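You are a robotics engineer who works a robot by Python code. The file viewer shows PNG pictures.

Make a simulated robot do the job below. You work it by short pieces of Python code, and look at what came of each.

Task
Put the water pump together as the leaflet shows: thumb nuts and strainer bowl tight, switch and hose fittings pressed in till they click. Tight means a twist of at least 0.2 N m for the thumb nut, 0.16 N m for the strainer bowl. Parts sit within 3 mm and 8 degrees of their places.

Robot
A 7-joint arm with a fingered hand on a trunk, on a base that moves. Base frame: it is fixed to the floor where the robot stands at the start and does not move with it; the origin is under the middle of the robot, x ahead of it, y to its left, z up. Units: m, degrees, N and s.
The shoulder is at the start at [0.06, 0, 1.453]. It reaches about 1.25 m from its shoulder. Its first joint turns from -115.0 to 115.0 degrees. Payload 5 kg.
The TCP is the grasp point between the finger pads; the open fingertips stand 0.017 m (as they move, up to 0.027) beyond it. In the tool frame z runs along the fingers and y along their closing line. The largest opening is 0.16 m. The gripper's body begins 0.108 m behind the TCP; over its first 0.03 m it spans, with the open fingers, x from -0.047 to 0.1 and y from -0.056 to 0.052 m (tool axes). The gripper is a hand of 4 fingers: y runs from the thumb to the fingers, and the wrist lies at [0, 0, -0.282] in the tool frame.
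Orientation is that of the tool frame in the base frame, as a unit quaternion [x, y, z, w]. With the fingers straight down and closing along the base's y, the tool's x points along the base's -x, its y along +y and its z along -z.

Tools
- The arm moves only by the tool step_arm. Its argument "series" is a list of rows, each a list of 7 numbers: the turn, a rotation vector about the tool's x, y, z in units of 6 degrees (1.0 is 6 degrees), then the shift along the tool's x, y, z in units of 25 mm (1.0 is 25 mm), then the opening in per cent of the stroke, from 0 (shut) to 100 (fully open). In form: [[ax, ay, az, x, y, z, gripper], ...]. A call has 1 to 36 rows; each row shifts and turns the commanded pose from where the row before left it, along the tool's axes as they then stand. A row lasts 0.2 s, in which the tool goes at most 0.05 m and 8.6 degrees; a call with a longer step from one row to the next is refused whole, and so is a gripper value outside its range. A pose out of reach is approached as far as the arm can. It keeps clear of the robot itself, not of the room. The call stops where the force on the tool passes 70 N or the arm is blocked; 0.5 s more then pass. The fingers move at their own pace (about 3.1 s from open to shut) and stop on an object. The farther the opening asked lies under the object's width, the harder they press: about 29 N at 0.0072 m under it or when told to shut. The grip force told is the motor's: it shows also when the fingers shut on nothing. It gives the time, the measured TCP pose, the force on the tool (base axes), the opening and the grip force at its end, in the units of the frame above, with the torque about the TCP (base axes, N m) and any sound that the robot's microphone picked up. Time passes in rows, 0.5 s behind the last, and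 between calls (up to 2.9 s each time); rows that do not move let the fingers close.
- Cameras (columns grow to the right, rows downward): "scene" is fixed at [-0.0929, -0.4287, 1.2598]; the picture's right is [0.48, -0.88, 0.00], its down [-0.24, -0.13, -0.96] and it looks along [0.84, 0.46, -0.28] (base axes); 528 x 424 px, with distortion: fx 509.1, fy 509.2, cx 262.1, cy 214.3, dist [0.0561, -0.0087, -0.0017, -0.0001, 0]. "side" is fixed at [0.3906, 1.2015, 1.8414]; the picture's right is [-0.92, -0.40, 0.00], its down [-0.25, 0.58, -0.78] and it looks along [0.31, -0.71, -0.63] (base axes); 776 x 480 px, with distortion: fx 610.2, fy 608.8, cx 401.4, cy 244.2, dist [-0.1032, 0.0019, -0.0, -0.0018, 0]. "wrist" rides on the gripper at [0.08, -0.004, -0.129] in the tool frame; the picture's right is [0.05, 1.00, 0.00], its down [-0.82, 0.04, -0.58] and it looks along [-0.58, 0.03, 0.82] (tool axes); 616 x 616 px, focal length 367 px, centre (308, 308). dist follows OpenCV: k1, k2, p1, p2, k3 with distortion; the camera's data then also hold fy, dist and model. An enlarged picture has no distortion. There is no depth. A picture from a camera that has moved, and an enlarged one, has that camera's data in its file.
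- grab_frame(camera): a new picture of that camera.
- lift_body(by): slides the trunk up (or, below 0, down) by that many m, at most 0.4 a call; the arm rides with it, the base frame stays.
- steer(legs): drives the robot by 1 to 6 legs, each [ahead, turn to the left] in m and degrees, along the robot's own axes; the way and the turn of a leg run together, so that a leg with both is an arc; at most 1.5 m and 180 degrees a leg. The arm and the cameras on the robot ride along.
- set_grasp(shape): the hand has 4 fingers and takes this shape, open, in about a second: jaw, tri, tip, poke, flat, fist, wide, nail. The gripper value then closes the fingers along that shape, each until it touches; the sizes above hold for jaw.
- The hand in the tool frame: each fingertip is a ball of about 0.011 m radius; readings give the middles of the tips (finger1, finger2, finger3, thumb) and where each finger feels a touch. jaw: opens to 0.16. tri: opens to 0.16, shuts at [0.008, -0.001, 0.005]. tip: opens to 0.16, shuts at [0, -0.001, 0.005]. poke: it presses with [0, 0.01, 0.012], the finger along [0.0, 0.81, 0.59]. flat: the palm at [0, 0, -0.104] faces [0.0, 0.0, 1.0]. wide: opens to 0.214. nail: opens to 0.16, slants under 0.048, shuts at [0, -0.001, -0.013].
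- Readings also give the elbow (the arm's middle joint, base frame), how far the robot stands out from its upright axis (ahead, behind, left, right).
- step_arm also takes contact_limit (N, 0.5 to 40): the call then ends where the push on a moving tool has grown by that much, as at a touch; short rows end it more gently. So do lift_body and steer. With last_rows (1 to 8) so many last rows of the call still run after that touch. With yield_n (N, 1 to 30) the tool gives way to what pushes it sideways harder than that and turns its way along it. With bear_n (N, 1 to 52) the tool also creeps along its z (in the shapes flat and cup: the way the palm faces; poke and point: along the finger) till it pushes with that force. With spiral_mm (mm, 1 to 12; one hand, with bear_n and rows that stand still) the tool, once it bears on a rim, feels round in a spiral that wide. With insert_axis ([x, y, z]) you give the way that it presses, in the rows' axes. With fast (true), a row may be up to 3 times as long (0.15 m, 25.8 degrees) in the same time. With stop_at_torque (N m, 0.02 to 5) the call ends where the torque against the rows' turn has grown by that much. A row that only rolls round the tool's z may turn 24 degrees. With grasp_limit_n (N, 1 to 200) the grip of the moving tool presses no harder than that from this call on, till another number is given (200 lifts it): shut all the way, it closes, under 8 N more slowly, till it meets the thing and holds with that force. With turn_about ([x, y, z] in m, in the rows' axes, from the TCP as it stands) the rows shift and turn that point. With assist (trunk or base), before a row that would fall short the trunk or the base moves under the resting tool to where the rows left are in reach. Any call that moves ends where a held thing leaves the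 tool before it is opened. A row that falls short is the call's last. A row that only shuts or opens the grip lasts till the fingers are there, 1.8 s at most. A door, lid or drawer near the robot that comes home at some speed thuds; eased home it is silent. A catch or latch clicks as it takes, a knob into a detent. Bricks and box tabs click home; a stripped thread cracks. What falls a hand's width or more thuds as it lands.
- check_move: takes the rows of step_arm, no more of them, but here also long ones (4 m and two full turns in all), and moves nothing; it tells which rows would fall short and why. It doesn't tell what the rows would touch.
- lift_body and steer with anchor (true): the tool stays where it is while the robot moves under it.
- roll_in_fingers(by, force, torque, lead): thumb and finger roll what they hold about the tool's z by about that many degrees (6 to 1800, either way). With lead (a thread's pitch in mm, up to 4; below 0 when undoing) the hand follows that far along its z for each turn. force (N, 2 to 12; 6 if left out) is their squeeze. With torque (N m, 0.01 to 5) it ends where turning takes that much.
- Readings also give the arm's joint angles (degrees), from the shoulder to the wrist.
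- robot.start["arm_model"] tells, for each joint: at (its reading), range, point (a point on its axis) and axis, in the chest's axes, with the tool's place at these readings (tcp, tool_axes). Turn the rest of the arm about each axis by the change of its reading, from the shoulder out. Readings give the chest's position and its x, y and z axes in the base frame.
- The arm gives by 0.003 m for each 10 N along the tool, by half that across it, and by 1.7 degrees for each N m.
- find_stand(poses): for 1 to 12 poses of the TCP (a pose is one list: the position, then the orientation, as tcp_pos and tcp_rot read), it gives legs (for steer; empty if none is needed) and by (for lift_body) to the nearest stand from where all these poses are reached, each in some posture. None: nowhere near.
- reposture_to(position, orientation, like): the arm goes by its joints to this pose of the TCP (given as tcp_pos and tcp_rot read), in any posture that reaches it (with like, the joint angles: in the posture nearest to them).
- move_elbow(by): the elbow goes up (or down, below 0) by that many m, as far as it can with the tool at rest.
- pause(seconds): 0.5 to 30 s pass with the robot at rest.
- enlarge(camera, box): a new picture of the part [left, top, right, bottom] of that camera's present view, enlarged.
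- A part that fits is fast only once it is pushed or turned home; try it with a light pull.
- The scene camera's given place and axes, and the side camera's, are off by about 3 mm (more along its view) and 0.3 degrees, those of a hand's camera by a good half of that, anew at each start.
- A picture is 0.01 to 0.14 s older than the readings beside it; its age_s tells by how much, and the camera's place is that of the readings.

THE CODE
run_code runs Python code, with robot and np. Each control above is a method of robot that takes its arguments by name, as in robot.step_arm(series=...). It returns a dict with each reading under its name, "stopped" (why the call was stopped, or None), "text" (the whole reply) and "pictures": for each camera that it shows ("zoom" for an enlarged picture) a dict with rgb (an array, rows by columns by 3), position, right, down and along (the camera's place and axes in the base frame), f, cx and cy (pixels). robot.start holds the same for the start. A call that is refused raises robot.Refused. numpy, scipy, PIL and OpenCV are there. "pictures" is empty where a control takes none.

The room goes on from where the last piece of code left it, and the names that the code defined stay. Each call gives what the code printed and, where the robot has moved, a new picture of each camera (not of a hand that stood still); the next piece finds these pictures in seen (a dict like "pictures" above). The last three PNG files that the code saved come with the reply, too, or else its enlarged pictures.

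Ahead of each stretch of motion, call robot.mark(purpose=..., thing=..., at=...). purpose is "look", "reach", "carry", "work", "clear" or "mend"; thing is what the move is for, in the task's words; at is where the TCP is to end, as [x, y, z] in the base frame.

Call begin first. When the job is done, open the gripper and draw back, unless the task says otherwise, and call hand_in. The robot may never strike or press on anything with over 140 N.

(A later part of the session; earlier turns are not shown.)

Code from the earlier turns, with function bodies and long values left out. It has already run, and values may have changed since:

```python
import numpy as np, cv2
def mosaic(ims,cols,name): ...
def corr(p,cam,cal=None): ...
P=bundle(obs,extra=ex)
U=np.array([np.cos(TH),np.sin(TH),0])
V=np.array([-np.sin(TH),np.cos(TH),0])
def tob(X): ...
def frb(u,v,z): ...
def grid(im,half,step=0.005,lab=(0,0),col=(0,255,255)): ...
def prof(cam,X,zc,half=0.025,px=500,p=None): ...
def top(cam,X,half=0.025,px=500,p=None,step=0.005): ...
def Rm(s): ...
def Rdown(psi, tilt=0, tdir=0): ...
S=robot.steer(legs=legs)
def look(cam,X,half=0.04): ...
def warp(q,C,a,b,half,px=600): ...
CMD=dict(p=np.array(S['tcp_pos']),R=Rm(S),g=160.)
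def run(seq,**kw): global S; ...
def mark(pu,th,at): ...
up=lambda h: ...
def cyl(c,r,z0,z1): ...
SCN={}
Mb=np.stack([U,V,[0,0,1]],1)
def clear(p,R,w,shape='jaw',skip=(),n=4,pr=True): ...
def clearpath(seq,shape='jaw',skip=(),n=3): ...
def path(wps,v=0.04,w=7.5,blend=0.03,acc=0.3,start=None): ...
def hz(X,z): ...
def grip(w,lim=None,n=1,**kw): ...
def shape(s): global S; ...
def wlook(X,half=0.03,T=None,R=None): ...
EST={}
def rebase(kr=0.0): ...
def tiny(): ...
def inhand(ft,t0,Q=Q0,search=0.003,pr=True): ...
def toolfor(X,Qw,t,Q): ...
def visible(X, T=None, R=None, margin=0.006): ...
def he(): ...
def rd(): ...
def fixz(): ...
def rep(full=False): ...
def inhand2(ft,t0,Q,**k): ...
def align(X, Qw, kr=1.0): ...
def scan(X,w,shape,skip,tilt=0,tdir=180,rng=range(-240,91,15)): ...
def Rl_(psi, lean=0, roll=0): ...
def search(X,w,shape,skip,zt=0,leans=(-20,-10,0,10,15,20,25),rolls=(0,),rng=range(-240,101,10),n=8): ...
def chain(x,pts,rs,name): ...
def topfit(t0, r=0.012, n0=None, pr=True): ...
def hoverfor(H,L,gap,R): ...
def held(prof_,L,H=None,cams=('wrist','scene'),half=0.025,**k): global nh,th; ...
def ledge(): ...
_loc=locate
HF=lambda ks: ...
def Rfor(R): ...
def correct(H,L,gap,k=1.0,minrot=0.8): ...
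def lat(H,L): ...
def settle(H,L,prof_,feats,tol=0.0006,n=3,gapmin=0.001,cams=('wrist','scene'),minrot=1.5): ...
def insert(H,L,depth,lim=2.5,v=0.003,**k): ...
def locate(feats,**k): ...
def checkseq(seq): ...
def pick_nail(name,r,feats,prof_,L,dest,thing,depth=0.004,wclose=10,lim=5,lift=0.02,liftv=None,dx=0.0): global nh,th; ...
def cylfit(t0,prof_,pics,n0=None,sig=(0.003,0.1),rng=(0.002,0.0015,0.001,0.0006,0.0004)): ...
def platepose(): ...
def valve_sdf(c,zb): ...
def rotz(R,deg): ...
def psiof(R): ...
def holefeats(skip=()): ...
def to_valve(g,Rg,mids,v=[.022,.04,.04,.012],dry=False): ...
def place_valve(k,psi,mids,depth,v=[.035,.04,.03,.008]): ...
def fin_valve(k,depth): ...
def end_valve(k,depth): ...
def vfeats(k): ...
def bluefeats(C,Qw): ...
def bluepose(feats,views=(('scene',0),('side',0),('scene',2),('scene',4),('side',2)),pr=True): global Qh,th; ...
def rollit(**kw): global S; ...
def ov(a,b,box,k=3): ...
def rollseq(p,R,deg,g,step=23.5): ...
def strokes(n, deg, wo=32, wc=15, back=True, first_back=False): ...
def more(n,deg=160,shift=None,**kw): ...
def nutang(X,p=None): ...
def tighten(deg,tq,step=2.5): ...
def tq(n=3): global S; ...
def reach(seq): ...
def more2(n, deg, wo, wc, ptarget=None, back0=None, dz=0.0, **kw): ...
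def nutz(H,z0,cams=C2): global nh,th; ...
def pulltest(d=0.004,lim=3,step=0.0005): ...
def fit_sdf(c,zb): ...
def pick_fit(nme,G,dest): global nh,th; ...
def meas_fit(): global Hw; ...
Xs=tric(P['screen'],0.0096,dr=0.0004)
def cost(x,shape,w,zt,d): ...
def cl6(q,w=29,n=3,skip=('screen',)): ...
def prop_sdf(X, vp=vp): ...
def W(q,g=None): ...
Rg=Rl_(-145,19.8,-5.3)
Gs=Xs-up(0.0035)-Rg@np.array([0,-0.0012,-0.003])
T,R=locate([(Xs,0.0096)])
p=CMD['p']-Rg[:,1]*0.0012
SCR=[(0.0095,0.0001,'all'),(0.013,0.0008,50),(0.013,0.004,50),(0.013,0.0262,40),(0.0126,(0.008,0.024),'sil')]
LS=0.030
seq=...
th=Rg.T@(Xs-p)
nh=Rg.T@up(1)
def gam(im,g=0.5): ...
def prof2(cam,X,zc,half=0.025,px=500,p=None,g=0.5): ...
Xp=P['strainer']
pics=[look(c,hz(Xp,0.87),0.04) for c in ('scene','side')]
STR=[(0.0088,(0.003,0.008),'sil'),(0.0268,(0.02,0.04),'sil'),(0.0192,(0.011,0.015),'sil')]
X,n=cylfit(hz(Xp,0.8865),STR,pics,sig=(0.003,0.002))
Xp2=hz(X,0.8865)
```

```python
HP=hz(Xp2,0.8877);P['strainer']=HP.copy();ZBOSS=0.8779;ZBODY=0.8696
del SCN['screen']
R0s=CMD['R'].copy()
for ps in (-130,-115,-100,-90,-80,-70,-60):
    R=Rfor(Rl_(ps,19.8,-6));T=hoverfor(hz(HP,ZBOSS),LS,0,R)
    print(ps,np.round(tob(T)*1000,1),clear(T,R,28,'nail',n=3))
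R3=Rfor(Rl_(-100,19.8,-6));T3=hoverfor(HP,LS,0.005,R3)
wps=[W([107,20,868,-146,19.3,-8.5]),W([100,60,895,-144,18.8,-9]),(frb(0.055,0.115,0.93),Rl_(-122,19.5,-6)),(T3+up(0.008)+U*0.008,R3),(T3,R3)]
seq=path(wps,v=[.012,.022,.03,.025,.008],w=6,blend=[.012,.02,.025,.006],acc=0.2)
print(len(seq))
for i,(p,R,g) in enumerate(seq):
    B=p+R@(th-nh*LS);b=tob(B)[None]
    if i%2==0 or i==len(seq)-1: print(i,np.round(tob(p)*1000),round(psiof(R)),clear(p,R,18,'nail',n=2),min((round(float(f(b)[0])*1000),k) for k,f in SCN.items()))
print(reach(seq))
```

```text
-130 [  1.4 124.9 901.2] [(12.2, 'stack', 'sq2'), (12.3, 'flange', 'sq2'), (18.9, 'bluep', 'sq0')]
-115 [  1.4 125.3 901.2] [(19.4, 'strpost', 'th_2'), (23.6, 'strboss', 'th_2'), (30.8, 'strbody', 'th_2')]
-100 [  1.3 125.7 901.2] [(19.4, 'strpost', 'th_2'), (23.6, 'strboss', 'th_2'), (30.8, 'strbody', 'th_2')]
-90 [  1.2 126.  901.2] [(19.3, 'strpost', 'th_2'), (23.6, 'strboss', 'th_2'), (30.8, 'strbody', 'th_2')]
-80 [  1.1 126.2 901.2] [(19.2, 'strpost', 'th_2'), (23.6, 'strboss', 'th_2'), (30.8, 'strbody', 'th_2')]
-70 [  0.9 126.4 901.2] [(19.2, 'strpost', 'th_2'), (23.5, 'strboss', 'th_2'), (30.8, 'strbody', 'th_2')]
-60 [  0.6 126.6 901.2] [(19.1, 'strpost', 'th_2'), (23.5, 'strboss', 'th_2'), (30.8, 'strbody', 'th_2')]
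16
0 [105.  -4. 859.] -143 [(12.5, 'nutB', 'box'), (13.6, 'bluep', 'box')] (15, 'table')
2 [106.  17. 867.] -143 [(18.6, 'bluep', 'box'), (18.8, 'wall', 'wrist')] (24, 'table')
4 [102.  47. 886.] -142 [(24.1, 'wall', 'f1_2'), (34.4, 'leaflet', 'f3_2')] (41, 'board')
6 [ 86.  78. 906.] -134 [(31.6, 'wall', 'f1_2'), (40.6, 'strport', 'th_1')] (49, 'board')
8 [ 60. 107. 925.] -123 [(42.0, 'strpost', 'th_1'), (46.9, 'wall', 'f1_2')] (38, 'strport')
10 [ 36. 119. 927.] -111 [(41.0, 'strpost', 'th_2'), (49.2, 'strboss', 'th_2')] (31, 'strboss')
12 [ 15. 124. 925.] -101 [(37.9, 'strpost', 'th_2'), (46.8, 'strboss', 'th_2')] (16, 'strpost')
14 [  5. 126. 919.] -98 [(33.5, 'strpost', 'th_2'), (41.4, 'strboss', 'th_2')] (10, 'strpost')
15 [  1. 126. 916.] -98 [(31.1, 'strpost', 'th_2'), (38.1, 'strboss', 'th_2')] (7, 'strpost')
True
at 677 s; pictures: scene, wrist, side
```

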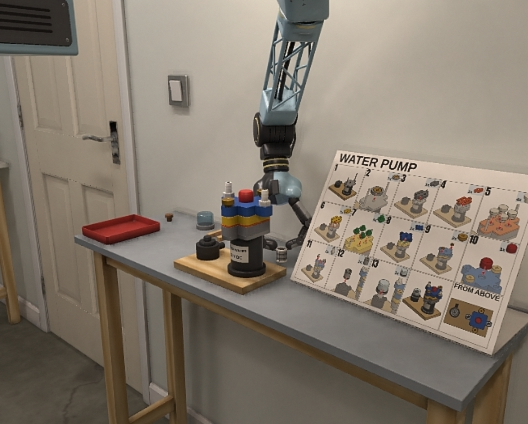

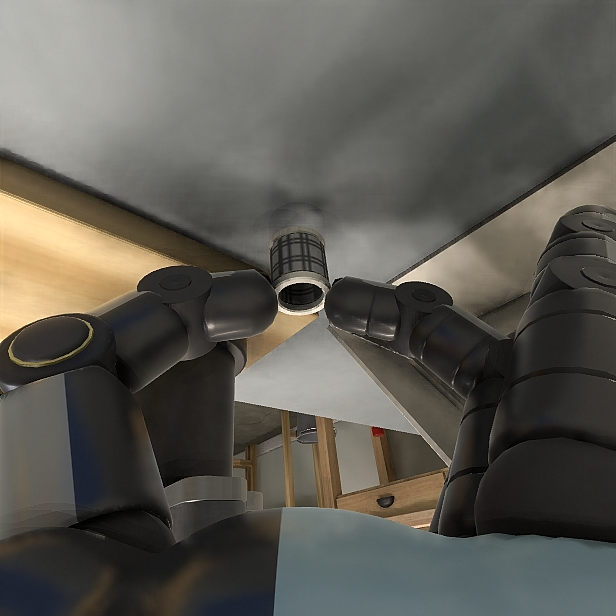

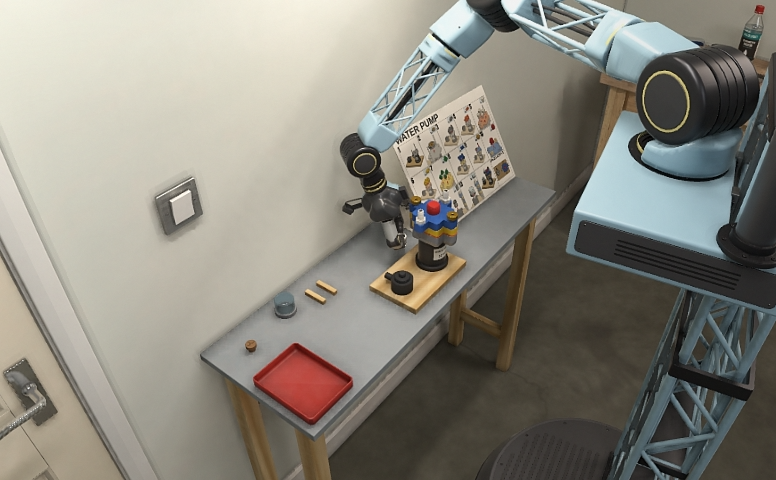

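```python
mark('carry','screen',T3)
run(seq)
def meas_scr(cams=('wrist','scene','side')):
    T,R=_loc([(hz(HP,ZBODY),0.0268,dict(arc=ARC,dr=0.0002,search=0.003))])
    ims=list(EST['ims'])
    X,n=held(SCR,LS,HP,cams=cams,half=0.035)
    ims+=EST['cims']
    mosaic(ims+[prof2('scene',HP,0.895,0.03,400,g=.7),prof2('side',HP,0.895,0.03,400,g=.7)],3,'a.png')
    return X,n
camdir=Rm(S)[:,0];a0=np.degrees(np.arctan2(camdir@U,-camdir@V));ARC=(a0-70,a0+70);print(ARC)
X,n=meas_scr()
```

```text
t 680.3 tcp [  0.8 124.4 918.3] err [-0.6 -1.4  2.3] [-0.26 -0.13 -0.11] F [-0.5, -0.5, -0.3] M [-0.01, 0.01, 0.01] w 0.0173 ff 5.5 elbow [-0.02 -0.08  1.54]
    fingertips: [[0.0298, 0.1061, 0.0], [0.0003, 0.0178, -0.0119], [-0.03, 0.1066, 0.0002], [0.0003, -0.0231, -0.0133]]
    touch: [-, [-0.0014, 0.0112, -0.0017], -, [-0.0007, -0.0147, -0.0037]]
    joint angles: [28.3, 75.8, 40.6, 116.3, -100.4, 57.8, 105.5]
(np.float64(100.04185685383439), np.float64(240.0418568538344))
EST [  0.97 126.17 916.29] -cmd [-0.36  0.44  0.24] -read [ 0.2  1.8 -2. ] rot-cmd [-0.25 -0.12 -0.11] res 0.01 r [27.2]
held [-2.99 -0.71 -5.62] tilt u,v [0.3 0.6] bottom-hole [-0.44 -0.33  4.75]
at 680 s; pictures: scene, wrist, side, a.png
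```

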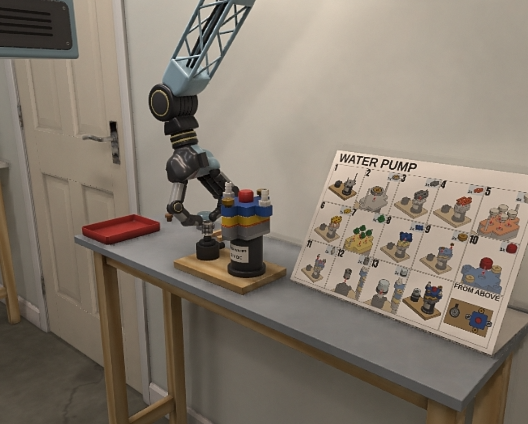

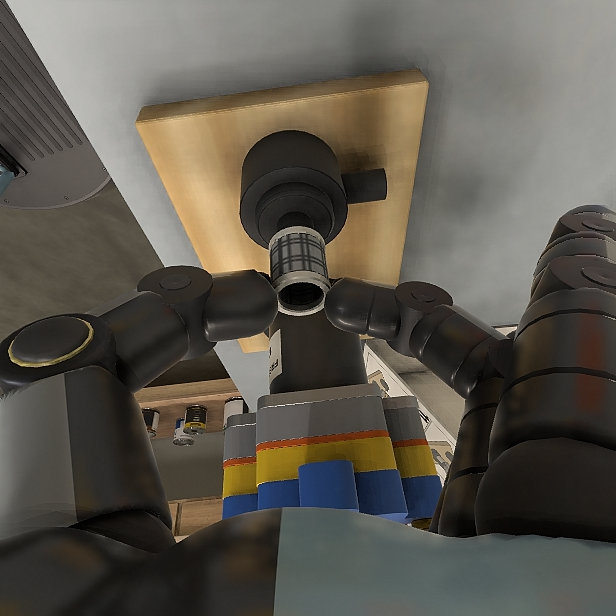

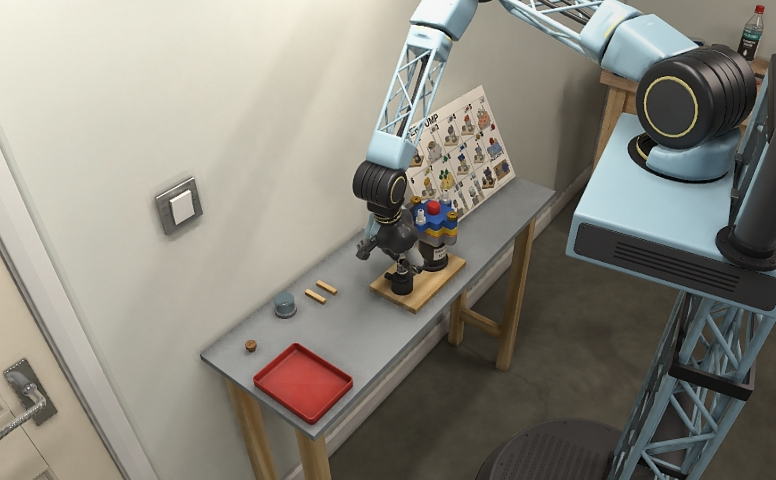

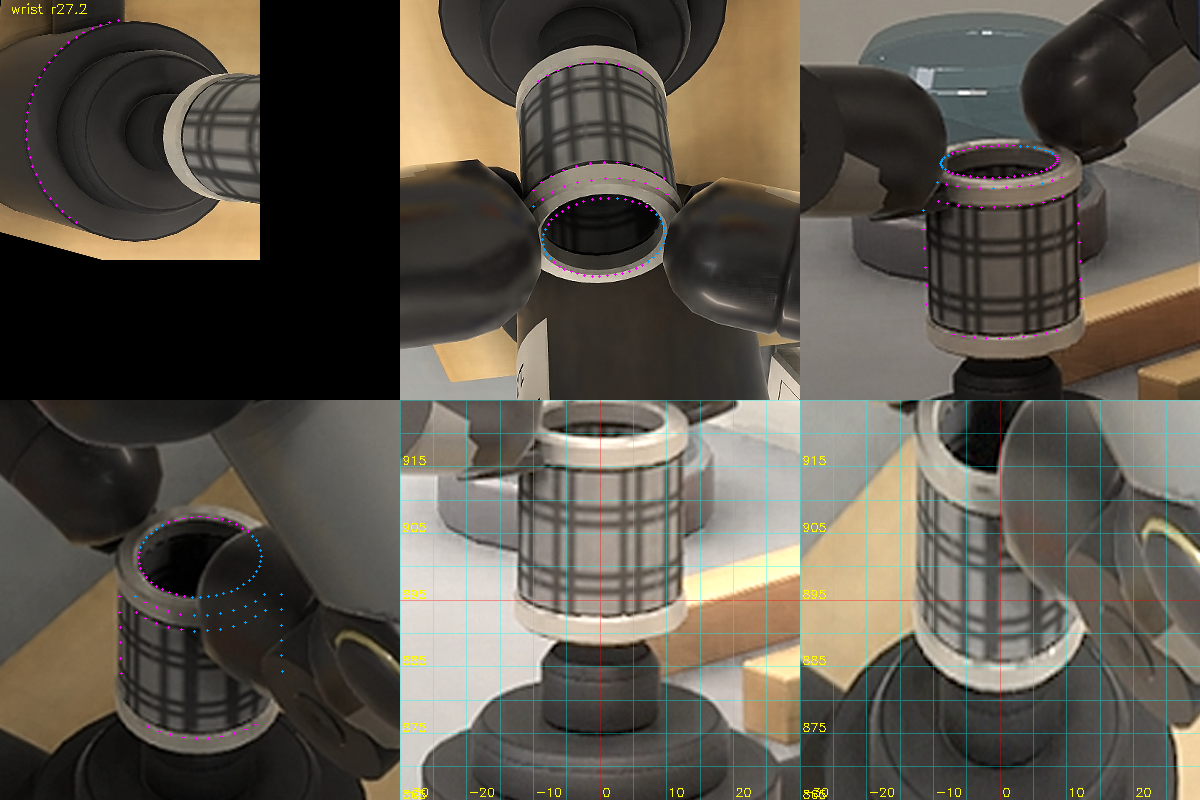

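```python
insert(HP,LS,0.0103,lim=2.0,v=0.003)
X,n=meas_scr();print(tob(X)*1000)
```

```text
t 682.3 tcp [  1.8 124.2 903.6] err [ 0.6 -2.2  2.4] [-0.11 -0.14 -0.2 ] F [0.2, 1.2, 1.3] M [-0.01, -0.01, 0.01] w 0.0173 ff 5.4 elbow [-0.02 -0.08  1.53]
    fingertips: [[0.0298, 0.1061, 0.0], [0.0003, 0.0178, -0.0119], [-0.03, 0.1066, 0.0002], [0.0003, -0.0231, -0.0133]]
    touch: [-, [-0.0017, 0.0119, -0.0014], -, [-0.0009, -0.0142, -0.0046]]
    joint angles: [28.1, 77.3, 40.1, 115.2, -101.4, 57.7, 105.8]
    stopped in row 6: the force on the tool changed by as much as was asked; the commanded pose now lies on the row's line, as far along as the tool got
EST [  1.46 126.52 902.53] -cmd [ 0.18  0.12 -1.07] -read [-0.4  2.3 -1.1] rot-cmd [-0.16 -0.14 -0.18] res 0.01 r [27.1]
held [-3.3  -0.65 -4.7 ] tilt u,v [0.6 1.7] bottom-hole [-0.04 -1.12 -9.77]
[  0.0694 124.948  907.9176]
at 682 s; pictures: scene, wrist, side, a.png
```

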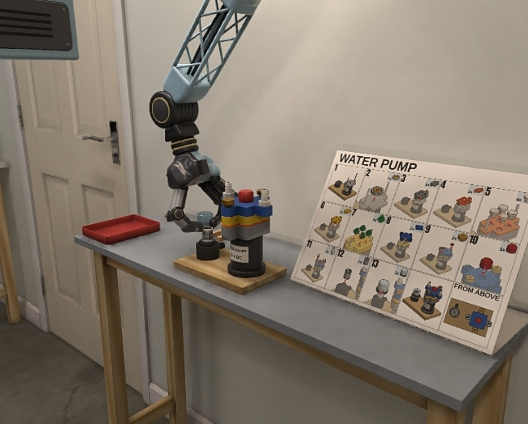

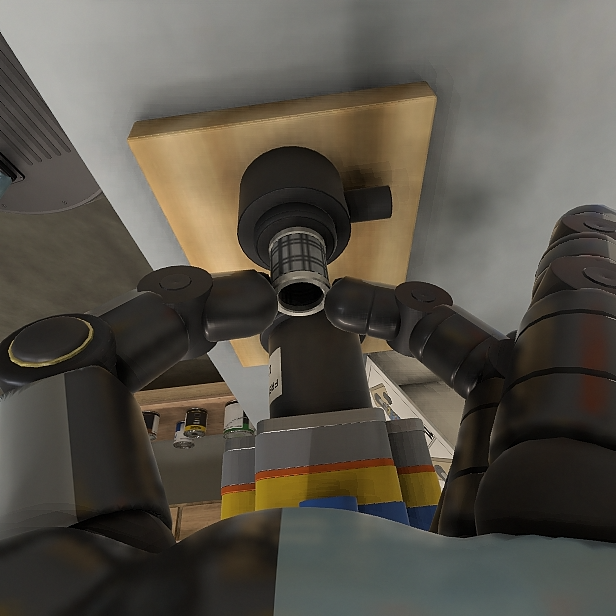

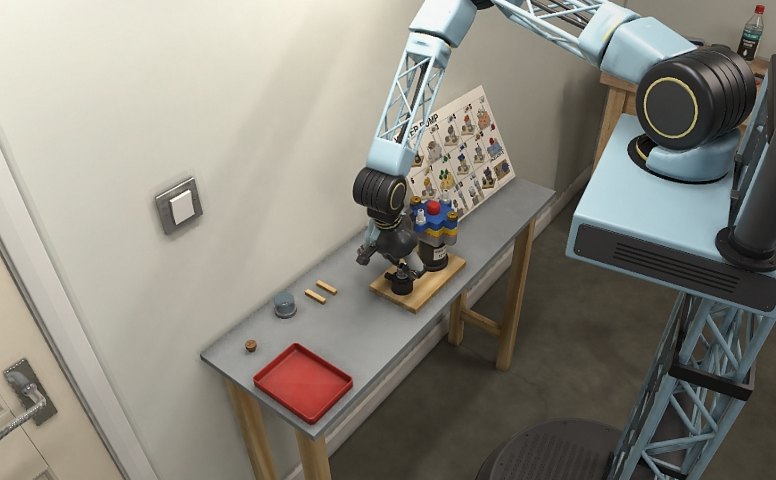

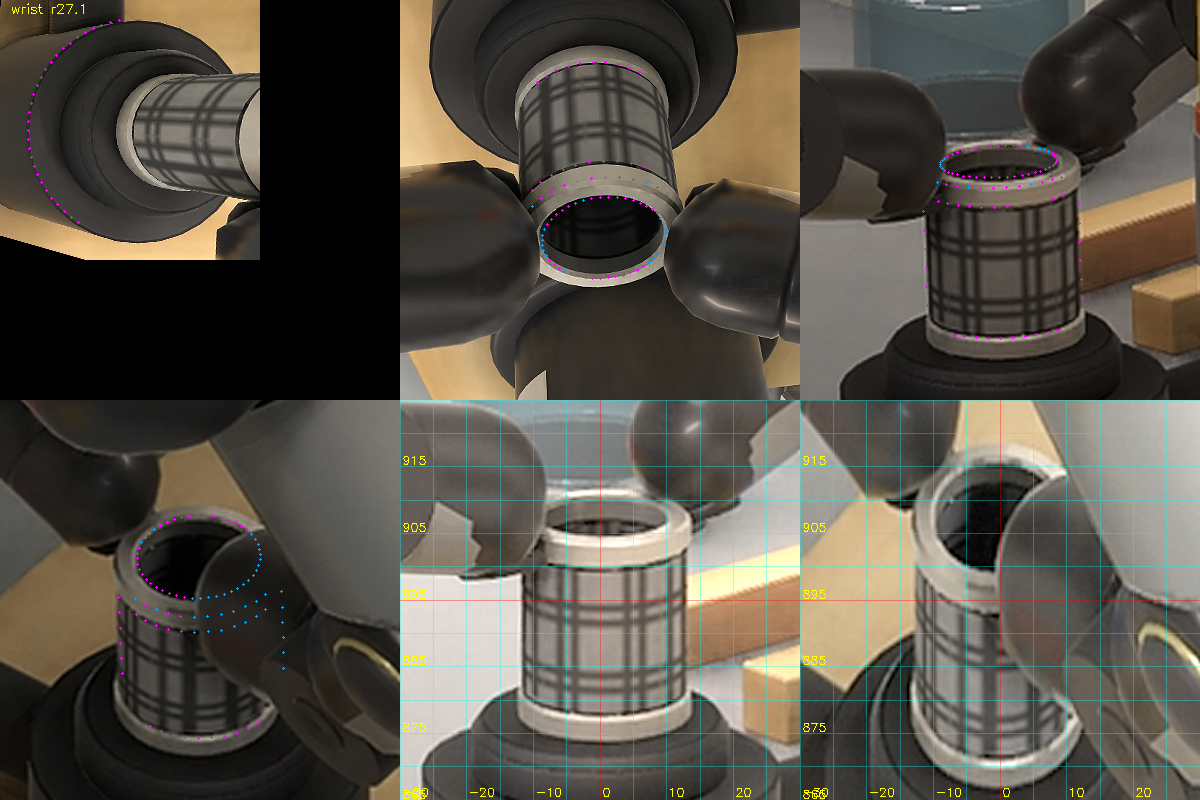

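```python
Xb=P['bowl']
mosaic([prof2('scene',Xb,0.842,0.035,600,g=.9),prof2('side',Xb,0.842,0.035,600,g=.9)],2,'a.png')
SCN['screen']=cyl(tob(HP)[:2],0.013,0.877,0.908)
print('pick (jaw, w60):')
for ps in (-40,-30,-20,-10,0,10):
    for l in (5,8,10,12):
        R=Rl_(ps,l,0);print(ps,l,clear(Xb-up(0.013)-R[:,2]*0.005,R,60,'jaw',skip=('bowl',),n=3))
print('turning (jaw):')
for ps in range(-170,0,10):
    R=Rdown(ps);print(ps,[clear(hz(HP,z),R,w,'jaw',skip=('screen',),n=2) for z,w in ((0.907,54),)],clear(hz(HP,0.907),R,47,'jaw',skip=('screen',),n=1))
```

```text
pick (jaw, w60):
-40 5 [(-17.1, 'wall', 'f3_0'), (12.3, 'table', 'nail'), (15.9, 'blocks', 'nail')]
-40 8 [(-14.6, 'wall', 'f3_0'), (10.7, 'table', 'nail'), (15.6, 'blocks', 'nail')]
-40 10 [(-12.9, 'wall', 'f3_0'), (9.5, 'table', 'nail'), (15.5, 'blocks', 'nail')]
-40 12 [(-11.2, 'wall', 'f3_0'), (8.5, 'table', 'nail'), (15.3, 'blocks', 'nail')]
-30 5 [(-10.4, 'wall', 'f3_0'), (12.2, 'blocks', 'nail'), (12.3, 'table', 'nail')]
-30 8 [(-7.6, 'wall', 'f3_0'), (10.7, 'table', 'nail'), (12.1, 'blocks', 'nail')]
-30 10 [(-5.6, 'wall', 'f3_0'), (9.5, 'table', 'nail'), (12.0, 'blocks', 'nail')]
-30 12 [(-4.8, 'wall', 'f3_1'), (8.5, 'table', 'nail'), (12.0, 'blocks', 'nail')]
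-20 5 [(-2.0, 'wall', 'f3_0'), (9.9, 'blocks', 'nail'), (12.3, 'table', 'nail')]
-20 8 [(0.5, 'wall', 'f3_1'), (9.9, 'blocks', 'nail'), (10.7, 'table', 'nail')]
-20 10 [(1.3, 'wall', 'f3_1'), (9.5, 'table', 'nail'), (9.9, 'blocks', 'nail')]
-20 12 [(2.2, 'wall', 'f3_1'), (8.5, 'table', 'nail'), (9.9, 'blocks', 'nail')]
-10 5 [(2.4, 'wall', 'box'), (8.9, 'blocks', 'nail'), (12.3, 'table', 'nail')]
-10 8 [(8.7, 'wall', 'f3_1'), (9.0, 'blocks', 'nail'), (10.7, 'table', 'nail')]
-10 10 [(9.1, 'blocks', 'nail'), (9.5, 'table', 'nail'), (9.6, 'wall', 'f3_1')]
-10 12 [(8.5, 'table', 'nail'), (9.2, 'blocks', 'nail'), (10.5, 'wall', 'f3_1')]
0 5 [(1.8, 'wall', 'box'), (8.8, 'blocks', 'nail'), (12.3, 'table', 'nail')]
0 8 [(8.7, 'blocks', 'nail'), (9.0, 'wall', 'box'), (10.7, 'table', 'nail')]
0 10 [(8.6, 'blocks', 'nail'), (9.5, 'table', 'nail'), (13.9, 'wall', 'box')]
0 12 [(8.5, 'table', 'nail'), (8.6, 'blocks', 'nail'), (17.3, 'wall', 'f3_2')]
10 5 [(2.4, 'wall', 'box'), (8.8, 'blocks', 'nail'), (12.3, 'table', 'nail')]
10 8 [(8.8, 'blocks', 'nail'), (9.6, 'wall', 'box'), (10.7, 'table', 'nail')]
10 10 [(8.8, 'blocks', 'nail'), (9.5, 'table', 'nail'), (14.4, 'wall', 'box')]
10 12 [(8.5, 'table', 'nail'), (8.9, 'blocks', 'nail'), (19.2, 'wall', 'box')]
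turning (jaw):
-170 [[(-11.2, 'bluep', 'f2_0'), (0.3, 'FL', 'f2_0')]] [(-9.9, 'bluep', 'f2_0')]
-160 [[(-14.9, 'bluep', 'f3_0'), (-4.3, 'FL', 'f3_0')]] [(-13.9, 'bluep', 'f3_0')]
-150 [[(-15.7, 'bluep', 'f3_0'), (-8.2, 'FL', 'f3_0')]] [(-14.8, 'bluep', 'f3_0')]
-140 [[(-14.6, 'bluep', 'f3_0'), (-6.9, 'FL', 'f3_0')]] [(-13.8, 'bluep', 'f3_0')]
-130 [[(-6.5, 'bluep', 'f3_0'), (-0.8, 'FL', 'f3_0')]] [(-6.5, 'bluep', 'f3_0')]
-120 [[(2.4, 'bluep', 'f3_0'), (5.8, 'FL', 'palm')]] [(2.2, 'bluep', 'f3_0')]
-110 [[(11.0, 'bluep', 'f3_0'), (11.3, 'FL', 'box')]] [(10.7, 'bluep', 'f3_0')]
-100 [[(4.8, 'FL', 'box'), (19.3, 'strboss', 'nail')]] [(4.8, 'FL', 'box')]
-90 [[(2.0, 'FL', 'box'), (19.3, 'strboss', 'nail')]] [(2.0, 'FL', 'box')]
-80 [[(4.1, 'FL', 'box'), (19.4, 'strboss', 'nail')]] [(4.1, 'FL', 'box')]
-70 [[(10.2, 'FL', 'box'), (19.5, 'strboss', 'nail')]] [(10.2, 'FL', 'box')]
-60 [[(6.6, 'FL', 'palm'), (19.6, 'strboss', 'nail')]] [(6.6, 'FL', 'palm')]
-50 [[(1.1, 'FL', 'palm'), (19.7, 'strboss', 'nail')]] [(1.1, 'FL', 'palm')]
-40 [[(-1.4, 'FL', 'palm'), (12.8, 'bluep', 'th_0')]] [(-1.4, 'FL', 'palm')]
-30 [[(-0.2, 'FL', 'palm'), (2.9, 'bluep', 'th_0')]] [(-0.2, 'FL', 'palm')]
-20 [[(-7.5, 'bluep', 'th_0'), (2.1, 'FL', 'th_0')]] [(-7.5, 'bluep', 'th_0')]
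-10 [[(-15.8, 'bluep', 'th_0'), (-4.4, 'FL', 'th_0')]] [(-15.4, 'bluep', 'th_0')]
at 682 s; pictures: a.png
```

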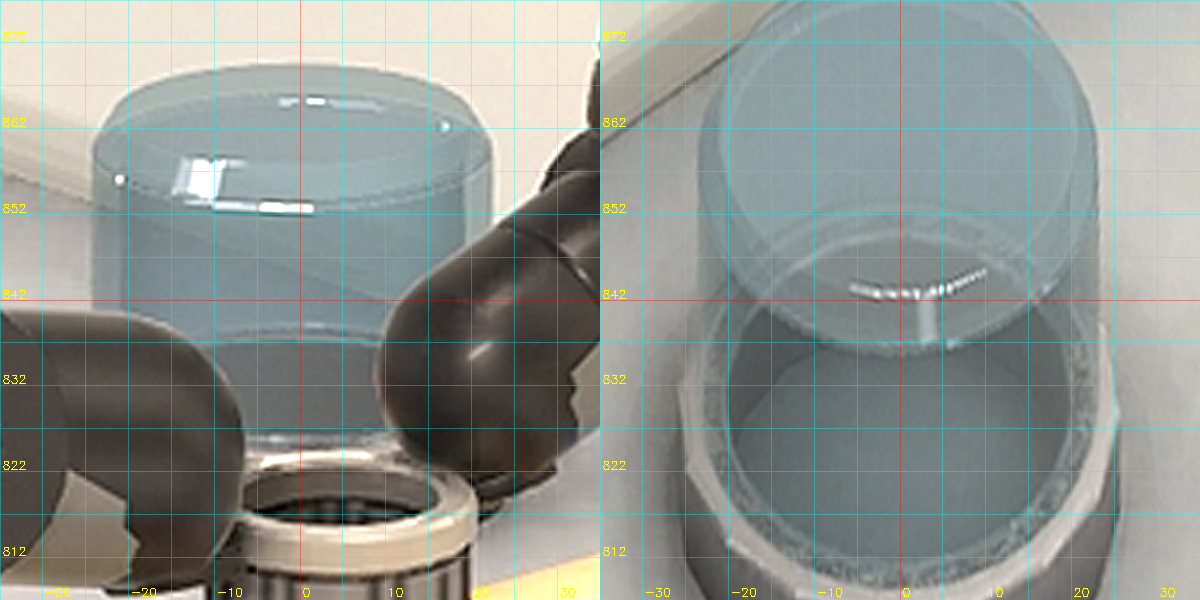

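```python
for l in (8,12,15,18,22):
    row=[]
    for ps in range(-160,-9,10):
        R=Rl_(ps,l,0);c=clear(hz(HP,0.9126-0.012)-R[:,2]*0.005,R,54,'jaw',skip=('screen','strboss','strbody','strpost'),n=1)[0];row.append('%d:%.0f%s'%(ps,c[0],c[2][:3]))
    print(l,' '.join(row))
for l in (12,15,18):
    for ps in (0,10,20):
        R=Rl_(ps,l,0);print(ps,l,clear(Xb-up(0.011)-R[:,2]*0.005,R,58,'jaw',skip=('bowl',),n=3))
BWL=[(0.0235,(0.006,0.028),'sil')]
pics=[look('side',Xb-up(0.02),0.04),look('scene',Xb-up(0.02),0.04)]
X,n=cylfit(Xb,[(0.0235,(0.006,0.028),'sil',('side',)),(0.0235,(0.005,0.014),'sil',('scene',))],pics,sig=(0.003,0.002));print(tob(X)*1000)
mosaic(EST['cims'],2,'a.png')
```

```text
8 -160:-14f3_ -150:-14f3_ -140:-5f3_ -130:5f3_ -120:15f3_ -110:19nai -100:21nai -90:20box -80:21box -70:22nai -60:23nai -50:19pal -40:13pal -30:9pal -20:2th_ -10:-8th_
12 -160:-14f3_ -150:-11f3_ -140:-0f3_ -130:10f3_ -120:15nai -110:17nai -100:19nai -90:21nai -80:21nai -70:22nai -60:24nai -50:25nai -40:22pal -30:16pal -20:7th_ -10:-3th_
15 -160:-13f3_ -150:-7f3_ -140:4f3_ -130:14nai -120:14nai -110:16nai -100:17nai -90:21nai -80:21nai -70:22nai -60:24nai -50:25nai -40:28nai -30:21th_ -20:11th_ -10:0th_
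18 -160:-12f3_ -150:-3f3_ -140:7f3_ -130:12nai -120:12nai -110:14nai -100:16nai -90:19nai -80:21nai -70:22nai -60:24nai -50:26nai -40:28nai -30:24th_ -20:14th_ -10:4th_
22 -160:-8f3_ -150:1f3_ -140:10nai -130:10nai -120:10nai -110:11nai -100:14nai -90:17nai -80:21nai -70:22nai -60:23nai -50:26nai -40:28nai -30:28th_ -20:18th_ -10:9th_
0 12 [(10.5, 'blocks', 'nail'), (10.5, 'table', 'nail'), (17.3, 'wall', 'f3_2')]
10 12 [(10.5, 'table', 'nail'), (10.8, 'blocks', 'nail'), (19.2, 'wall', 'box')]
20 12 [(10.5, 'table', 'nail'), (14.3, 'blocks', 'nail'), (20.4, 'wall', 'box')]
0 15 [(8.9, 'table', 'nail'), (10.5, 'blocks', 'nail'), (17.6, 'wall', 'f3_2')]
10 15 [(8.9, 'table', 'nail'), (10.8, 'blocks', 'nail'), (24.8, 'wall', 'f3_2')]
20 15 [(8.9, 'table', 'nail'), (14.8, 'blocks', 'nail'), (27.4, 'wall', 'box')]
0 18 [(7.4, 'table', 'nail'), (10.4, 'blocks', 'nail'), (18.0, 'wall', 'f3_2')]
10 18 [(7.4, 'table', 'nail'), (10.9, 'blocks', 'nail'), (25.2, 'wall', 'f3_2')]
20 18 [(7.4, 'table', 'nail'), (15.2, 'blocks', 'nail'), (30.7, 'wall', 'th_2')]
[180.4876 338.546  862.063 ]
at 682 s; pictures: a.png
```

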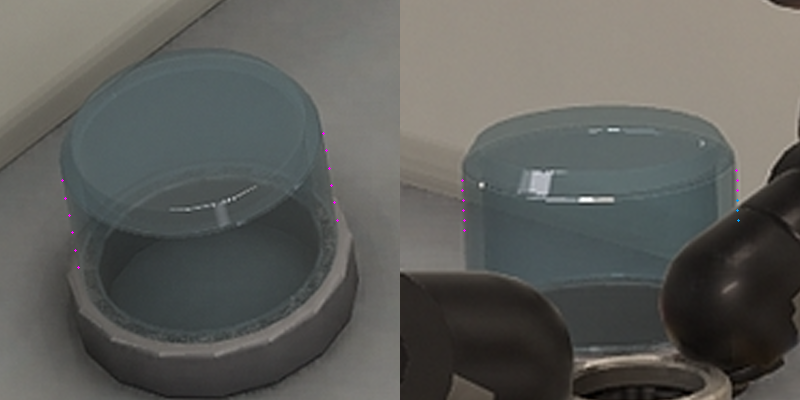

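```python
Xb=hz(X,0.8625);P['bowl']=Xb.copy()
Rb=Rl_(3,13,0);Gb=Xb-up(0.0115)-Rb[:,2]*0.005
via=frb(0.075,0.235,0.965);Rv=Rl_(-55,15,0)
print(clear(via,Rv,160,'jaw',n=3),clear(via,Rv,160,'tip',n=3))
rebase()
st=dict(p=CMD['p'],R=CMD['R'],g=30)
seqa=path([(CMD['p']+up(0.028),CMD['R'],30),(via,Rv,30)],v=[.012,.04],blend=0.012,start=st)
print(len(seqa),clearpath(seqa,'nail',n=4))
st2=dict(p=via,R=Rv,g=62)
hovb=Gb+up(0.038)-U*0.006
seqb=path([(Gb+up(0.075)-U*0.025-V*0.02,Rl_(-5,13,0),62),(hovb,Rb,62)],v=[.025,.012],w=6,blend=0.025,start=st2)
print(len(seqb))
for i,(p,R,g) in enumerate(seqb): 
    w_=max(62,160-10.3*(i+1)+12);print(i,np.round(tob(p)*1000),round(psiof(R)),round(w_),clear(p,R,w_,'jaw',n=2))
ok=reach(seqa+seqb+[(Gb,Rb,62)]);print(ok)
```

```text
[(54.8, 'screen', 'nail'), (59.8, 'wall', 'nail'), (76.2, 'strpost', 'nail')] [(36.8, 'wall', 'f3_2'), (54.8, 'screen', 'nail'), (76.2, 'strpost', 'nail')]
11 [(5.1, 'screen', 'th_2', 0), (24.4, 'strpost', 'th_2', 0), (29.0, 'strboss', 'th_2', 0), (36.1, 'strbody', 'th_2', 0)]
15
0 [ 78. 238. 964.] -53 162 [(54.0, 'screen', 'nail'), (57.2, 'wall', 'nail')]
1 [ 84. 244. 961.] -50 151 [(55.2, 'screen', 'nail'), (57.9, 'wall', 'nail')]
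2 [ 92. 253. 958.] -44 141 [(56.9, 'wall', 'nail'), (62.5, 'screen', 'nail')]
3 [101. 262. 954.] -39 131 [(55.8, 'wall', 'f3_2'), (70.6, 'bowl', 'nail')]
4 [110. 272. 950.] -33 120 [(53.9, 'wall', 'f3_2'), (67.5, 'bowl', 'nail')]
5 [119. 281. 946.] -27 110 [(51.8, 'wall', 'f3_2'), (64.5, 'bowl', 'nail')]
6 [128. 290. 942.] -22 100 [(49.3, 'wall', 'f3_1'), (60.6, 'bowl', 'nail')]
7 [137. 300. 939.] -16 90 [(46.6, 'wall', 'f3_2'), (56.8, 'bowl', 'nail')]
8 [145. 309. 934.] -11 79 [(43.4, 'wall', 'f3_2'), (52.7, 'bowl', 'nail')]
9 [151. 315. 930.] -6 69 [(41.3, 'wall', 'f3_2'), (48.0, 'bowl', 'nail')]
10 [156. 320. 924.] -4 62 [(38.4, 'wall', 'f3_2'), (42.7, 'bowl', 'nail')]
11 [162. 326. 917.] -2 62 [(34.3, 'wall', 'f3_2'), (35.5, 'bowl', 'nail')]
12 [166. 331. 908.] 0 62 [(28.1, 'bowl', 'nail'), (31.0, 'wall', 'f3_2')]
13 [171. 336. 899.] 2 62 [(22.4, 'bowl', 'nail'), (27.8, 'wall', 'f3_2')]
14 [173. 338. 894.] 3 62 [(20.2, 'bowl', 'th_2'), (26.1, 'wall', 'f3_2')]
True
at 682 s; pictures: scene, wrist, side
```

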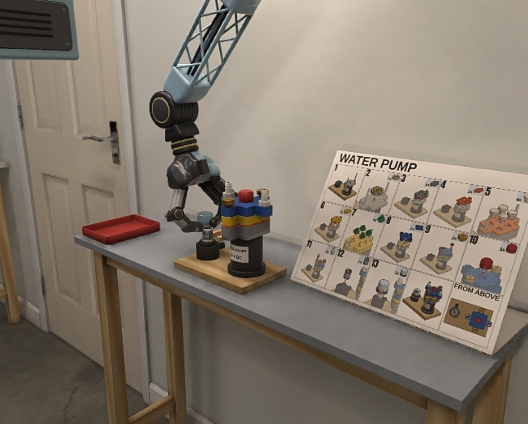

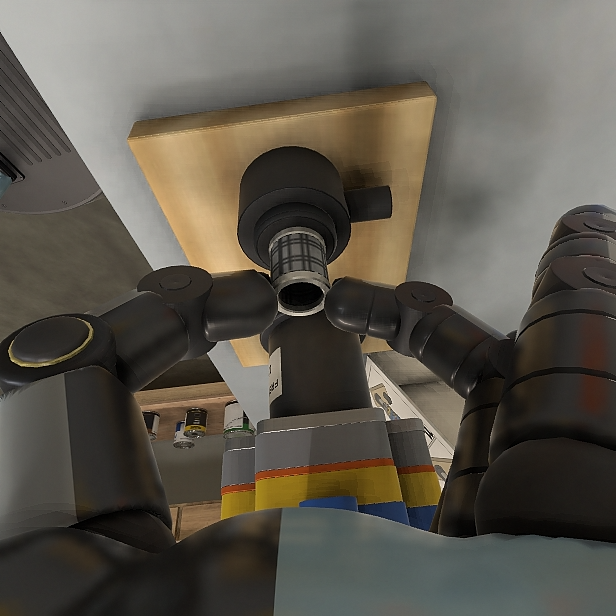

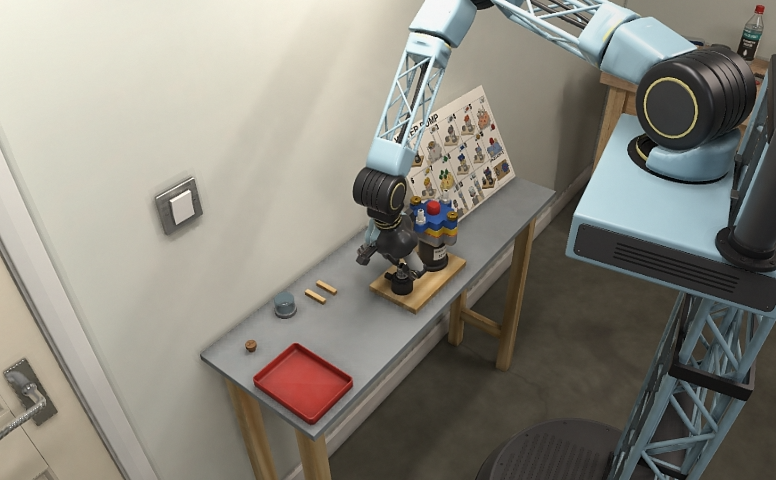

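```python
mark('clear','screen',CMD['p']+up(0.028))
grip(30,200,n=1)
run(seqa[:3])
mark('reach','strainer bowl',Gb)
if not S['stopped']: run(seqa[3:])
if not S['stopped']:
    shape('jaw');run(seqb)
im=top('wrist',hz(Xb,0.8295),0.035,500,p=wlook(Xb-up(0.02),0.045))
mosaic([im,prof2('scene',HP,0.89,0.03,500,g=.7),prof2('scene',Xb,0.85,0.04,500,g=.9)],3,'a.png')
```

```text
t 683.8 tcp [  2.  124.1 903.5] err [ 0.5 -2.4  1. ] [-0.11 -0.14 -0.2 ] F [0.5, -0.3, -0.2] M [-0.01, 0.02, -0.02] w 0.0307 ff 0.0 elbow [-0.02 -0.08  1.53]
    mean force: [0.03, 0.19, 0.3]
    fingertips: [[0.0307, 0.1236, -0.0138], [0.0007, 0.0265, -0.0125], [-0.0312, 0.1238, -0.0136], [0.0, -0.0284, -0.0131]]
    joint angles: [28.1, 77.3, 40.1, 115.2, -101.5, 57.7, 105.8]
t 684.9 tcp [  3.3 128.4 930.2] err [-0.9 -2.2 -0.1] [-0.06 -0.36 -0.23] F [-0.4, -0.5, 0.1] M [-0.01, 0.01, 0.01] w 0.0307 ff 0.1 elbow [-0.03 -0.08  1.56]
    fingertips: [[0.0301, 0.1247, -0.0151], [0.0007, 0.0265, -0.0125], [-0.0304, 0.1249, -0.0145], [0.0, -0.0284, -0.0131]]
    joint angles: [28.2, 74.3, 41.3, 117.0, -99.4, 57.8, 104.4]
t 687.1 tcp [ 74.4 232.5 965.5] err [-0.6 -2.5  0.5] [ 0.02 -0.15 -0.11] F [0.0, -0.7, 1.1] M [0.05, 0.0, -0.02] w 0.0307 ff 0.1 elbow [-0.02 -0.02  1.57]
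    fingertips: [[0.0301, 0.1247, -0.0151], [0.0007, 0.0265, -0.0125], [-0.0304, 0.1249, -0.0145], [0.0, -0.0284, -0.0131]]
    joint angles: [21.3, 72.4, 44.7, 109.5, -96.0, 55.0, 61.0]
t 688.0 tcp [ 74.3 232.6 965.4] err [-0.7 -2.4  0.4] [ 0.02 -0.15 -0.11] F [0.0, 0.2, -1.2] M [-0.01, -0.01, -0.02] w 0.1599 ff 0.0 elbow [-0.02 -0.02  1.57]
    fingertips: [[0.0303, 0.0921, 0.0063], [0.0002, 0.0902, 0.0072], [-0.0298, 0.093, 0.0052], [0.0003, -0.0879, 0.0064]]
    joint angles: [21.3, 72.4, 44.7, 109.6, -96.0, 55.0, 61.1]
t 691.5 tcp [173.1 336.4 893.8] err [-0.2 -2.1 -0.1] [ 0.4  -0.09  0.03] F [0.5, -1.0, 0.4] M [0.0, -0.02, 0.0] w 0.063 ff 0.1 elbow [-0.    0.03  1.49]
    fingertips: [[0.0298, 0.0423, 0.0056], [-0.0006, 0.0406, 0.0054], [-0.0302, 0.0427, 0.0063], [0.0001, -0.0442, 0.0046]]
    joint angles: [15.7, 81.4, 43.2, 91.7, -98.6, 41.4, -1.2]
at 691 s; pictures: scene, wrist, side, a.png
```

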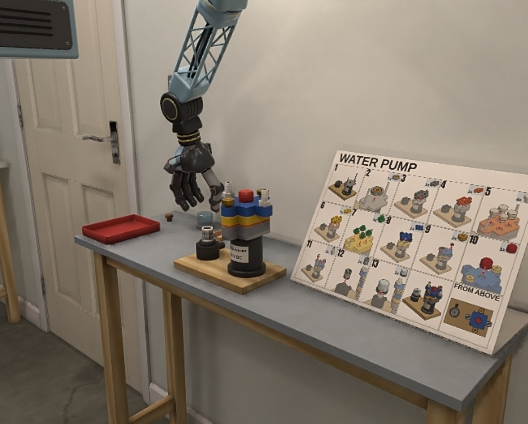

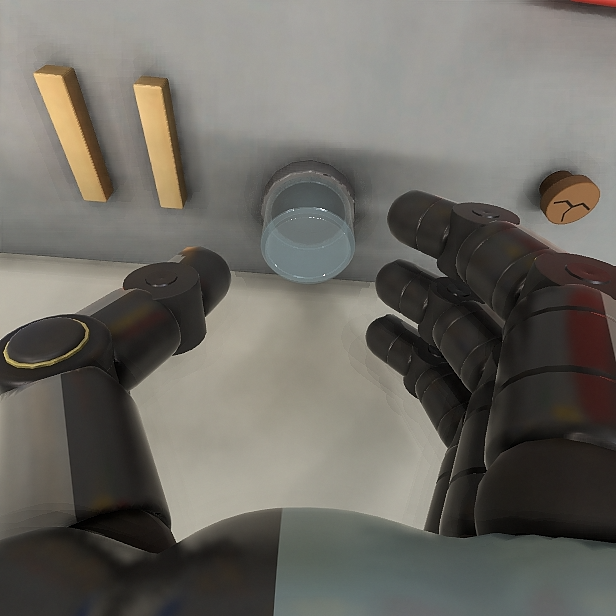

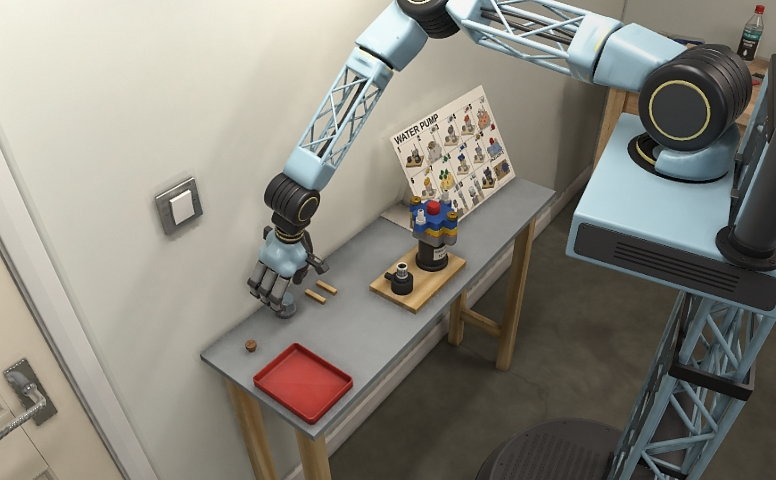

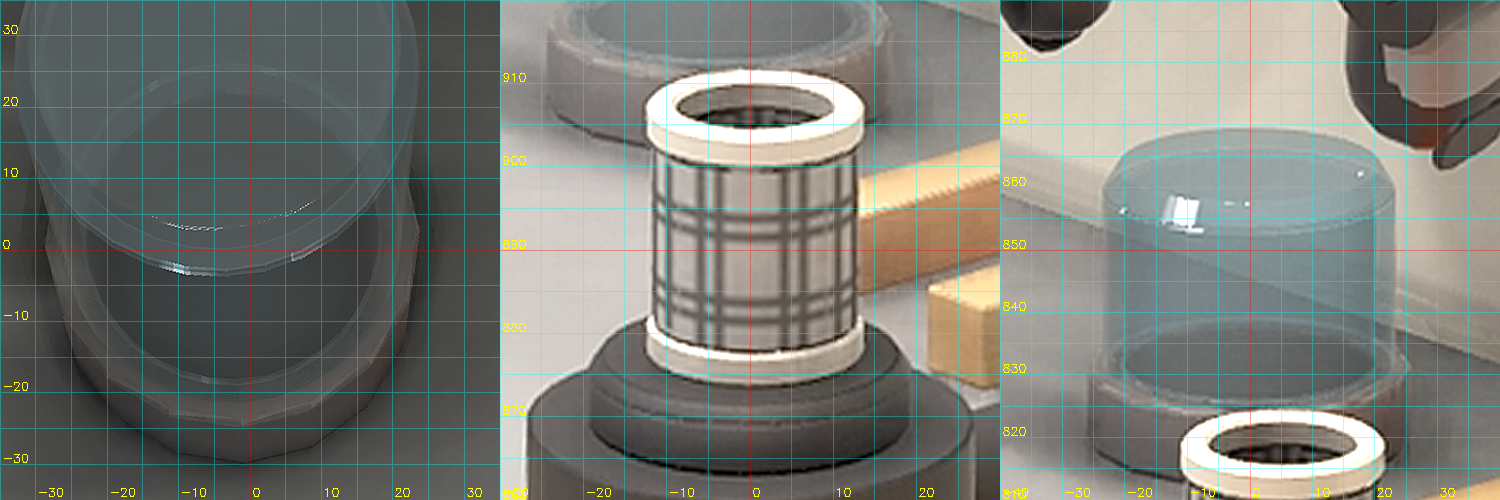

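```python
BW=[(0.0235,(0.006,0.028),'sil',('wrist','scene','side')),(0.0256,0.0428,55,('wrist','scene','side')),(0.0235,0.003,60,('wrist',))]
def bowl_rel(Xguess,T,R,n0=None,sig=(0.003,0.003)):
    EST['Tm'],EST['Rm']=T,R
    X,n=cylfit(Xguess,BW,[wlook(Xguess-up(0.02),0.045,T,R)],n0=n0,sig=sig,rng=(0.003,0.002,0.0015,0.001,0.0006,0.0004))
    return X,n
X,n=bowl_rel(Xb+V*0.002+U*0.001,CMD['p'],Rm(S));d=X-Xb;print(np.round(Mb.T@d*1000,2))
im0=EST['cims'][0]
if np.linalg.norm(d)<0.004:
    CMD['p']=CMD['p']-d*np.array([1,1,0])
    seq=path([(Gb+up(0.018),Rb,58),(Gb,Rb,58)],v=[.009,.006],blend=0.004)
    print(clearpath(seq,'jaw',n=4))
    if reach(seq): run(seq,contact_limit=4)
    X,n=bowl_rel(Xb,CMD['p'],Rm(S));d=X-Xb;print(np.round(Mb.T@d*1000,2),'tool',np.round(Rb.T@d*1000,2))
mosaic([gam(im0,.8),gam(EST['cims'][0],.8),prof2('scene',Xb,0.845,0.04,400,g=.9)],3,'a.png')
```

```text
[-1.02  2.11  3.56]
at 691 s; pictures: a.png
```

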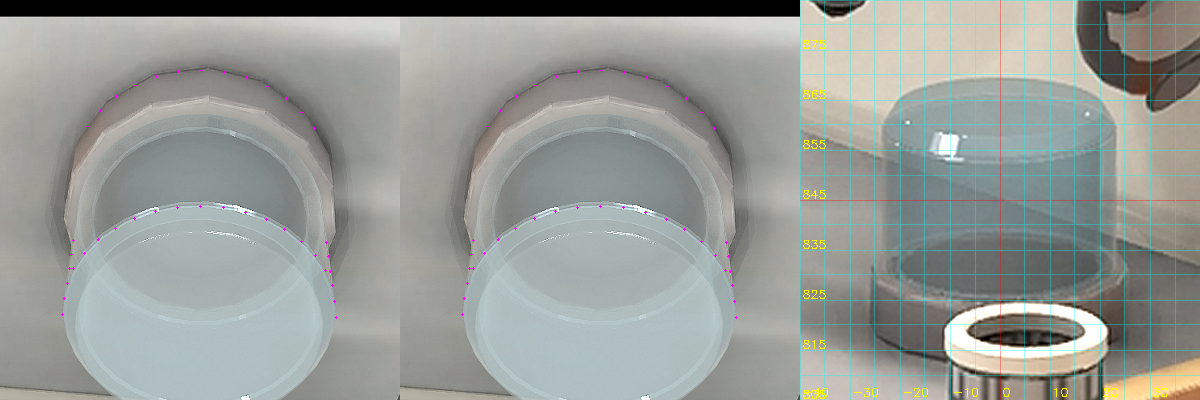

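```python
def pinz(X,Xref,T,R):
    cam=T+R@he()[0];r=(X-up(0.025))-cam;d=X-Xref
    return d-r*d[2]/r[2]
d=pinz(X,Xb,CMD['p'],Rm(S));print(np.round(Mb.T@d*1000,2))
if np.linalg.norm(d)<0.004:
    CMD['p']=CMD['p']-d*0.7
    seq=path([(Gb+up(0.018),Rb,58),(Gb,Rb,58)],v=[.009,.006],blend=0.004)
    print(clearpath(seq,'jaw',n=4))
    if reach(seq): run(seq,contact_limit=4)
    X,n=bowl_rel(Xb,CMD['p'],Rm(S));d=pinz(X,Xb,CMD['p'],Rm(S));print(np.round(Mb.T@(X-Xb)*1000,2),np.round(Mb.T@d*1000,2),'tool',np.round(Rb.T@d*1000,2))
mosaic([gam(EST['cims'][0],.8),prof2('scene',Xb,0.845,0.04,400,g=.9),prof2('side',Xb,0.845,0.04,400,g=.9)],3,'a.png')
```

```text
[ 1.5   2.37 -0.  ]
[(3.9, 'bowl', 'th_2', 3), (9.9, 'table', 'nail', 5), (10.9, 'blocks', 'nail', 5), (20.0, 'wall', 'f3_2', 3)]
t 693.5 tcp [179.8 336.9 856.1] err [ 0.4 -1.6  0.2] [ 0.4  -0.09  0.03] F [0.2, 0.4, -0.3] M [0.0, 0.01, 0.02] w 0.0584 ff 0.1 elbow [0.   0.04 1.47]
    fingertips: [[0.0303, 0.039, 0.0069], [0.0005, 0.0393, 0.0058], [-0.0297, 0.0408, 0.0063], [0.0004, -0.0423, 0.0034]]
    joint angles: [14.6, 84.7, 42.0, 87.9, -99.5, 40.2, -1.8]
[-3.08  1.13  3.41] [-0.16  1.42  0.  ] tool [ 0.08  1.42 -0.02]
at 694 s; pictures: scene, wrist, side, a.png
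```

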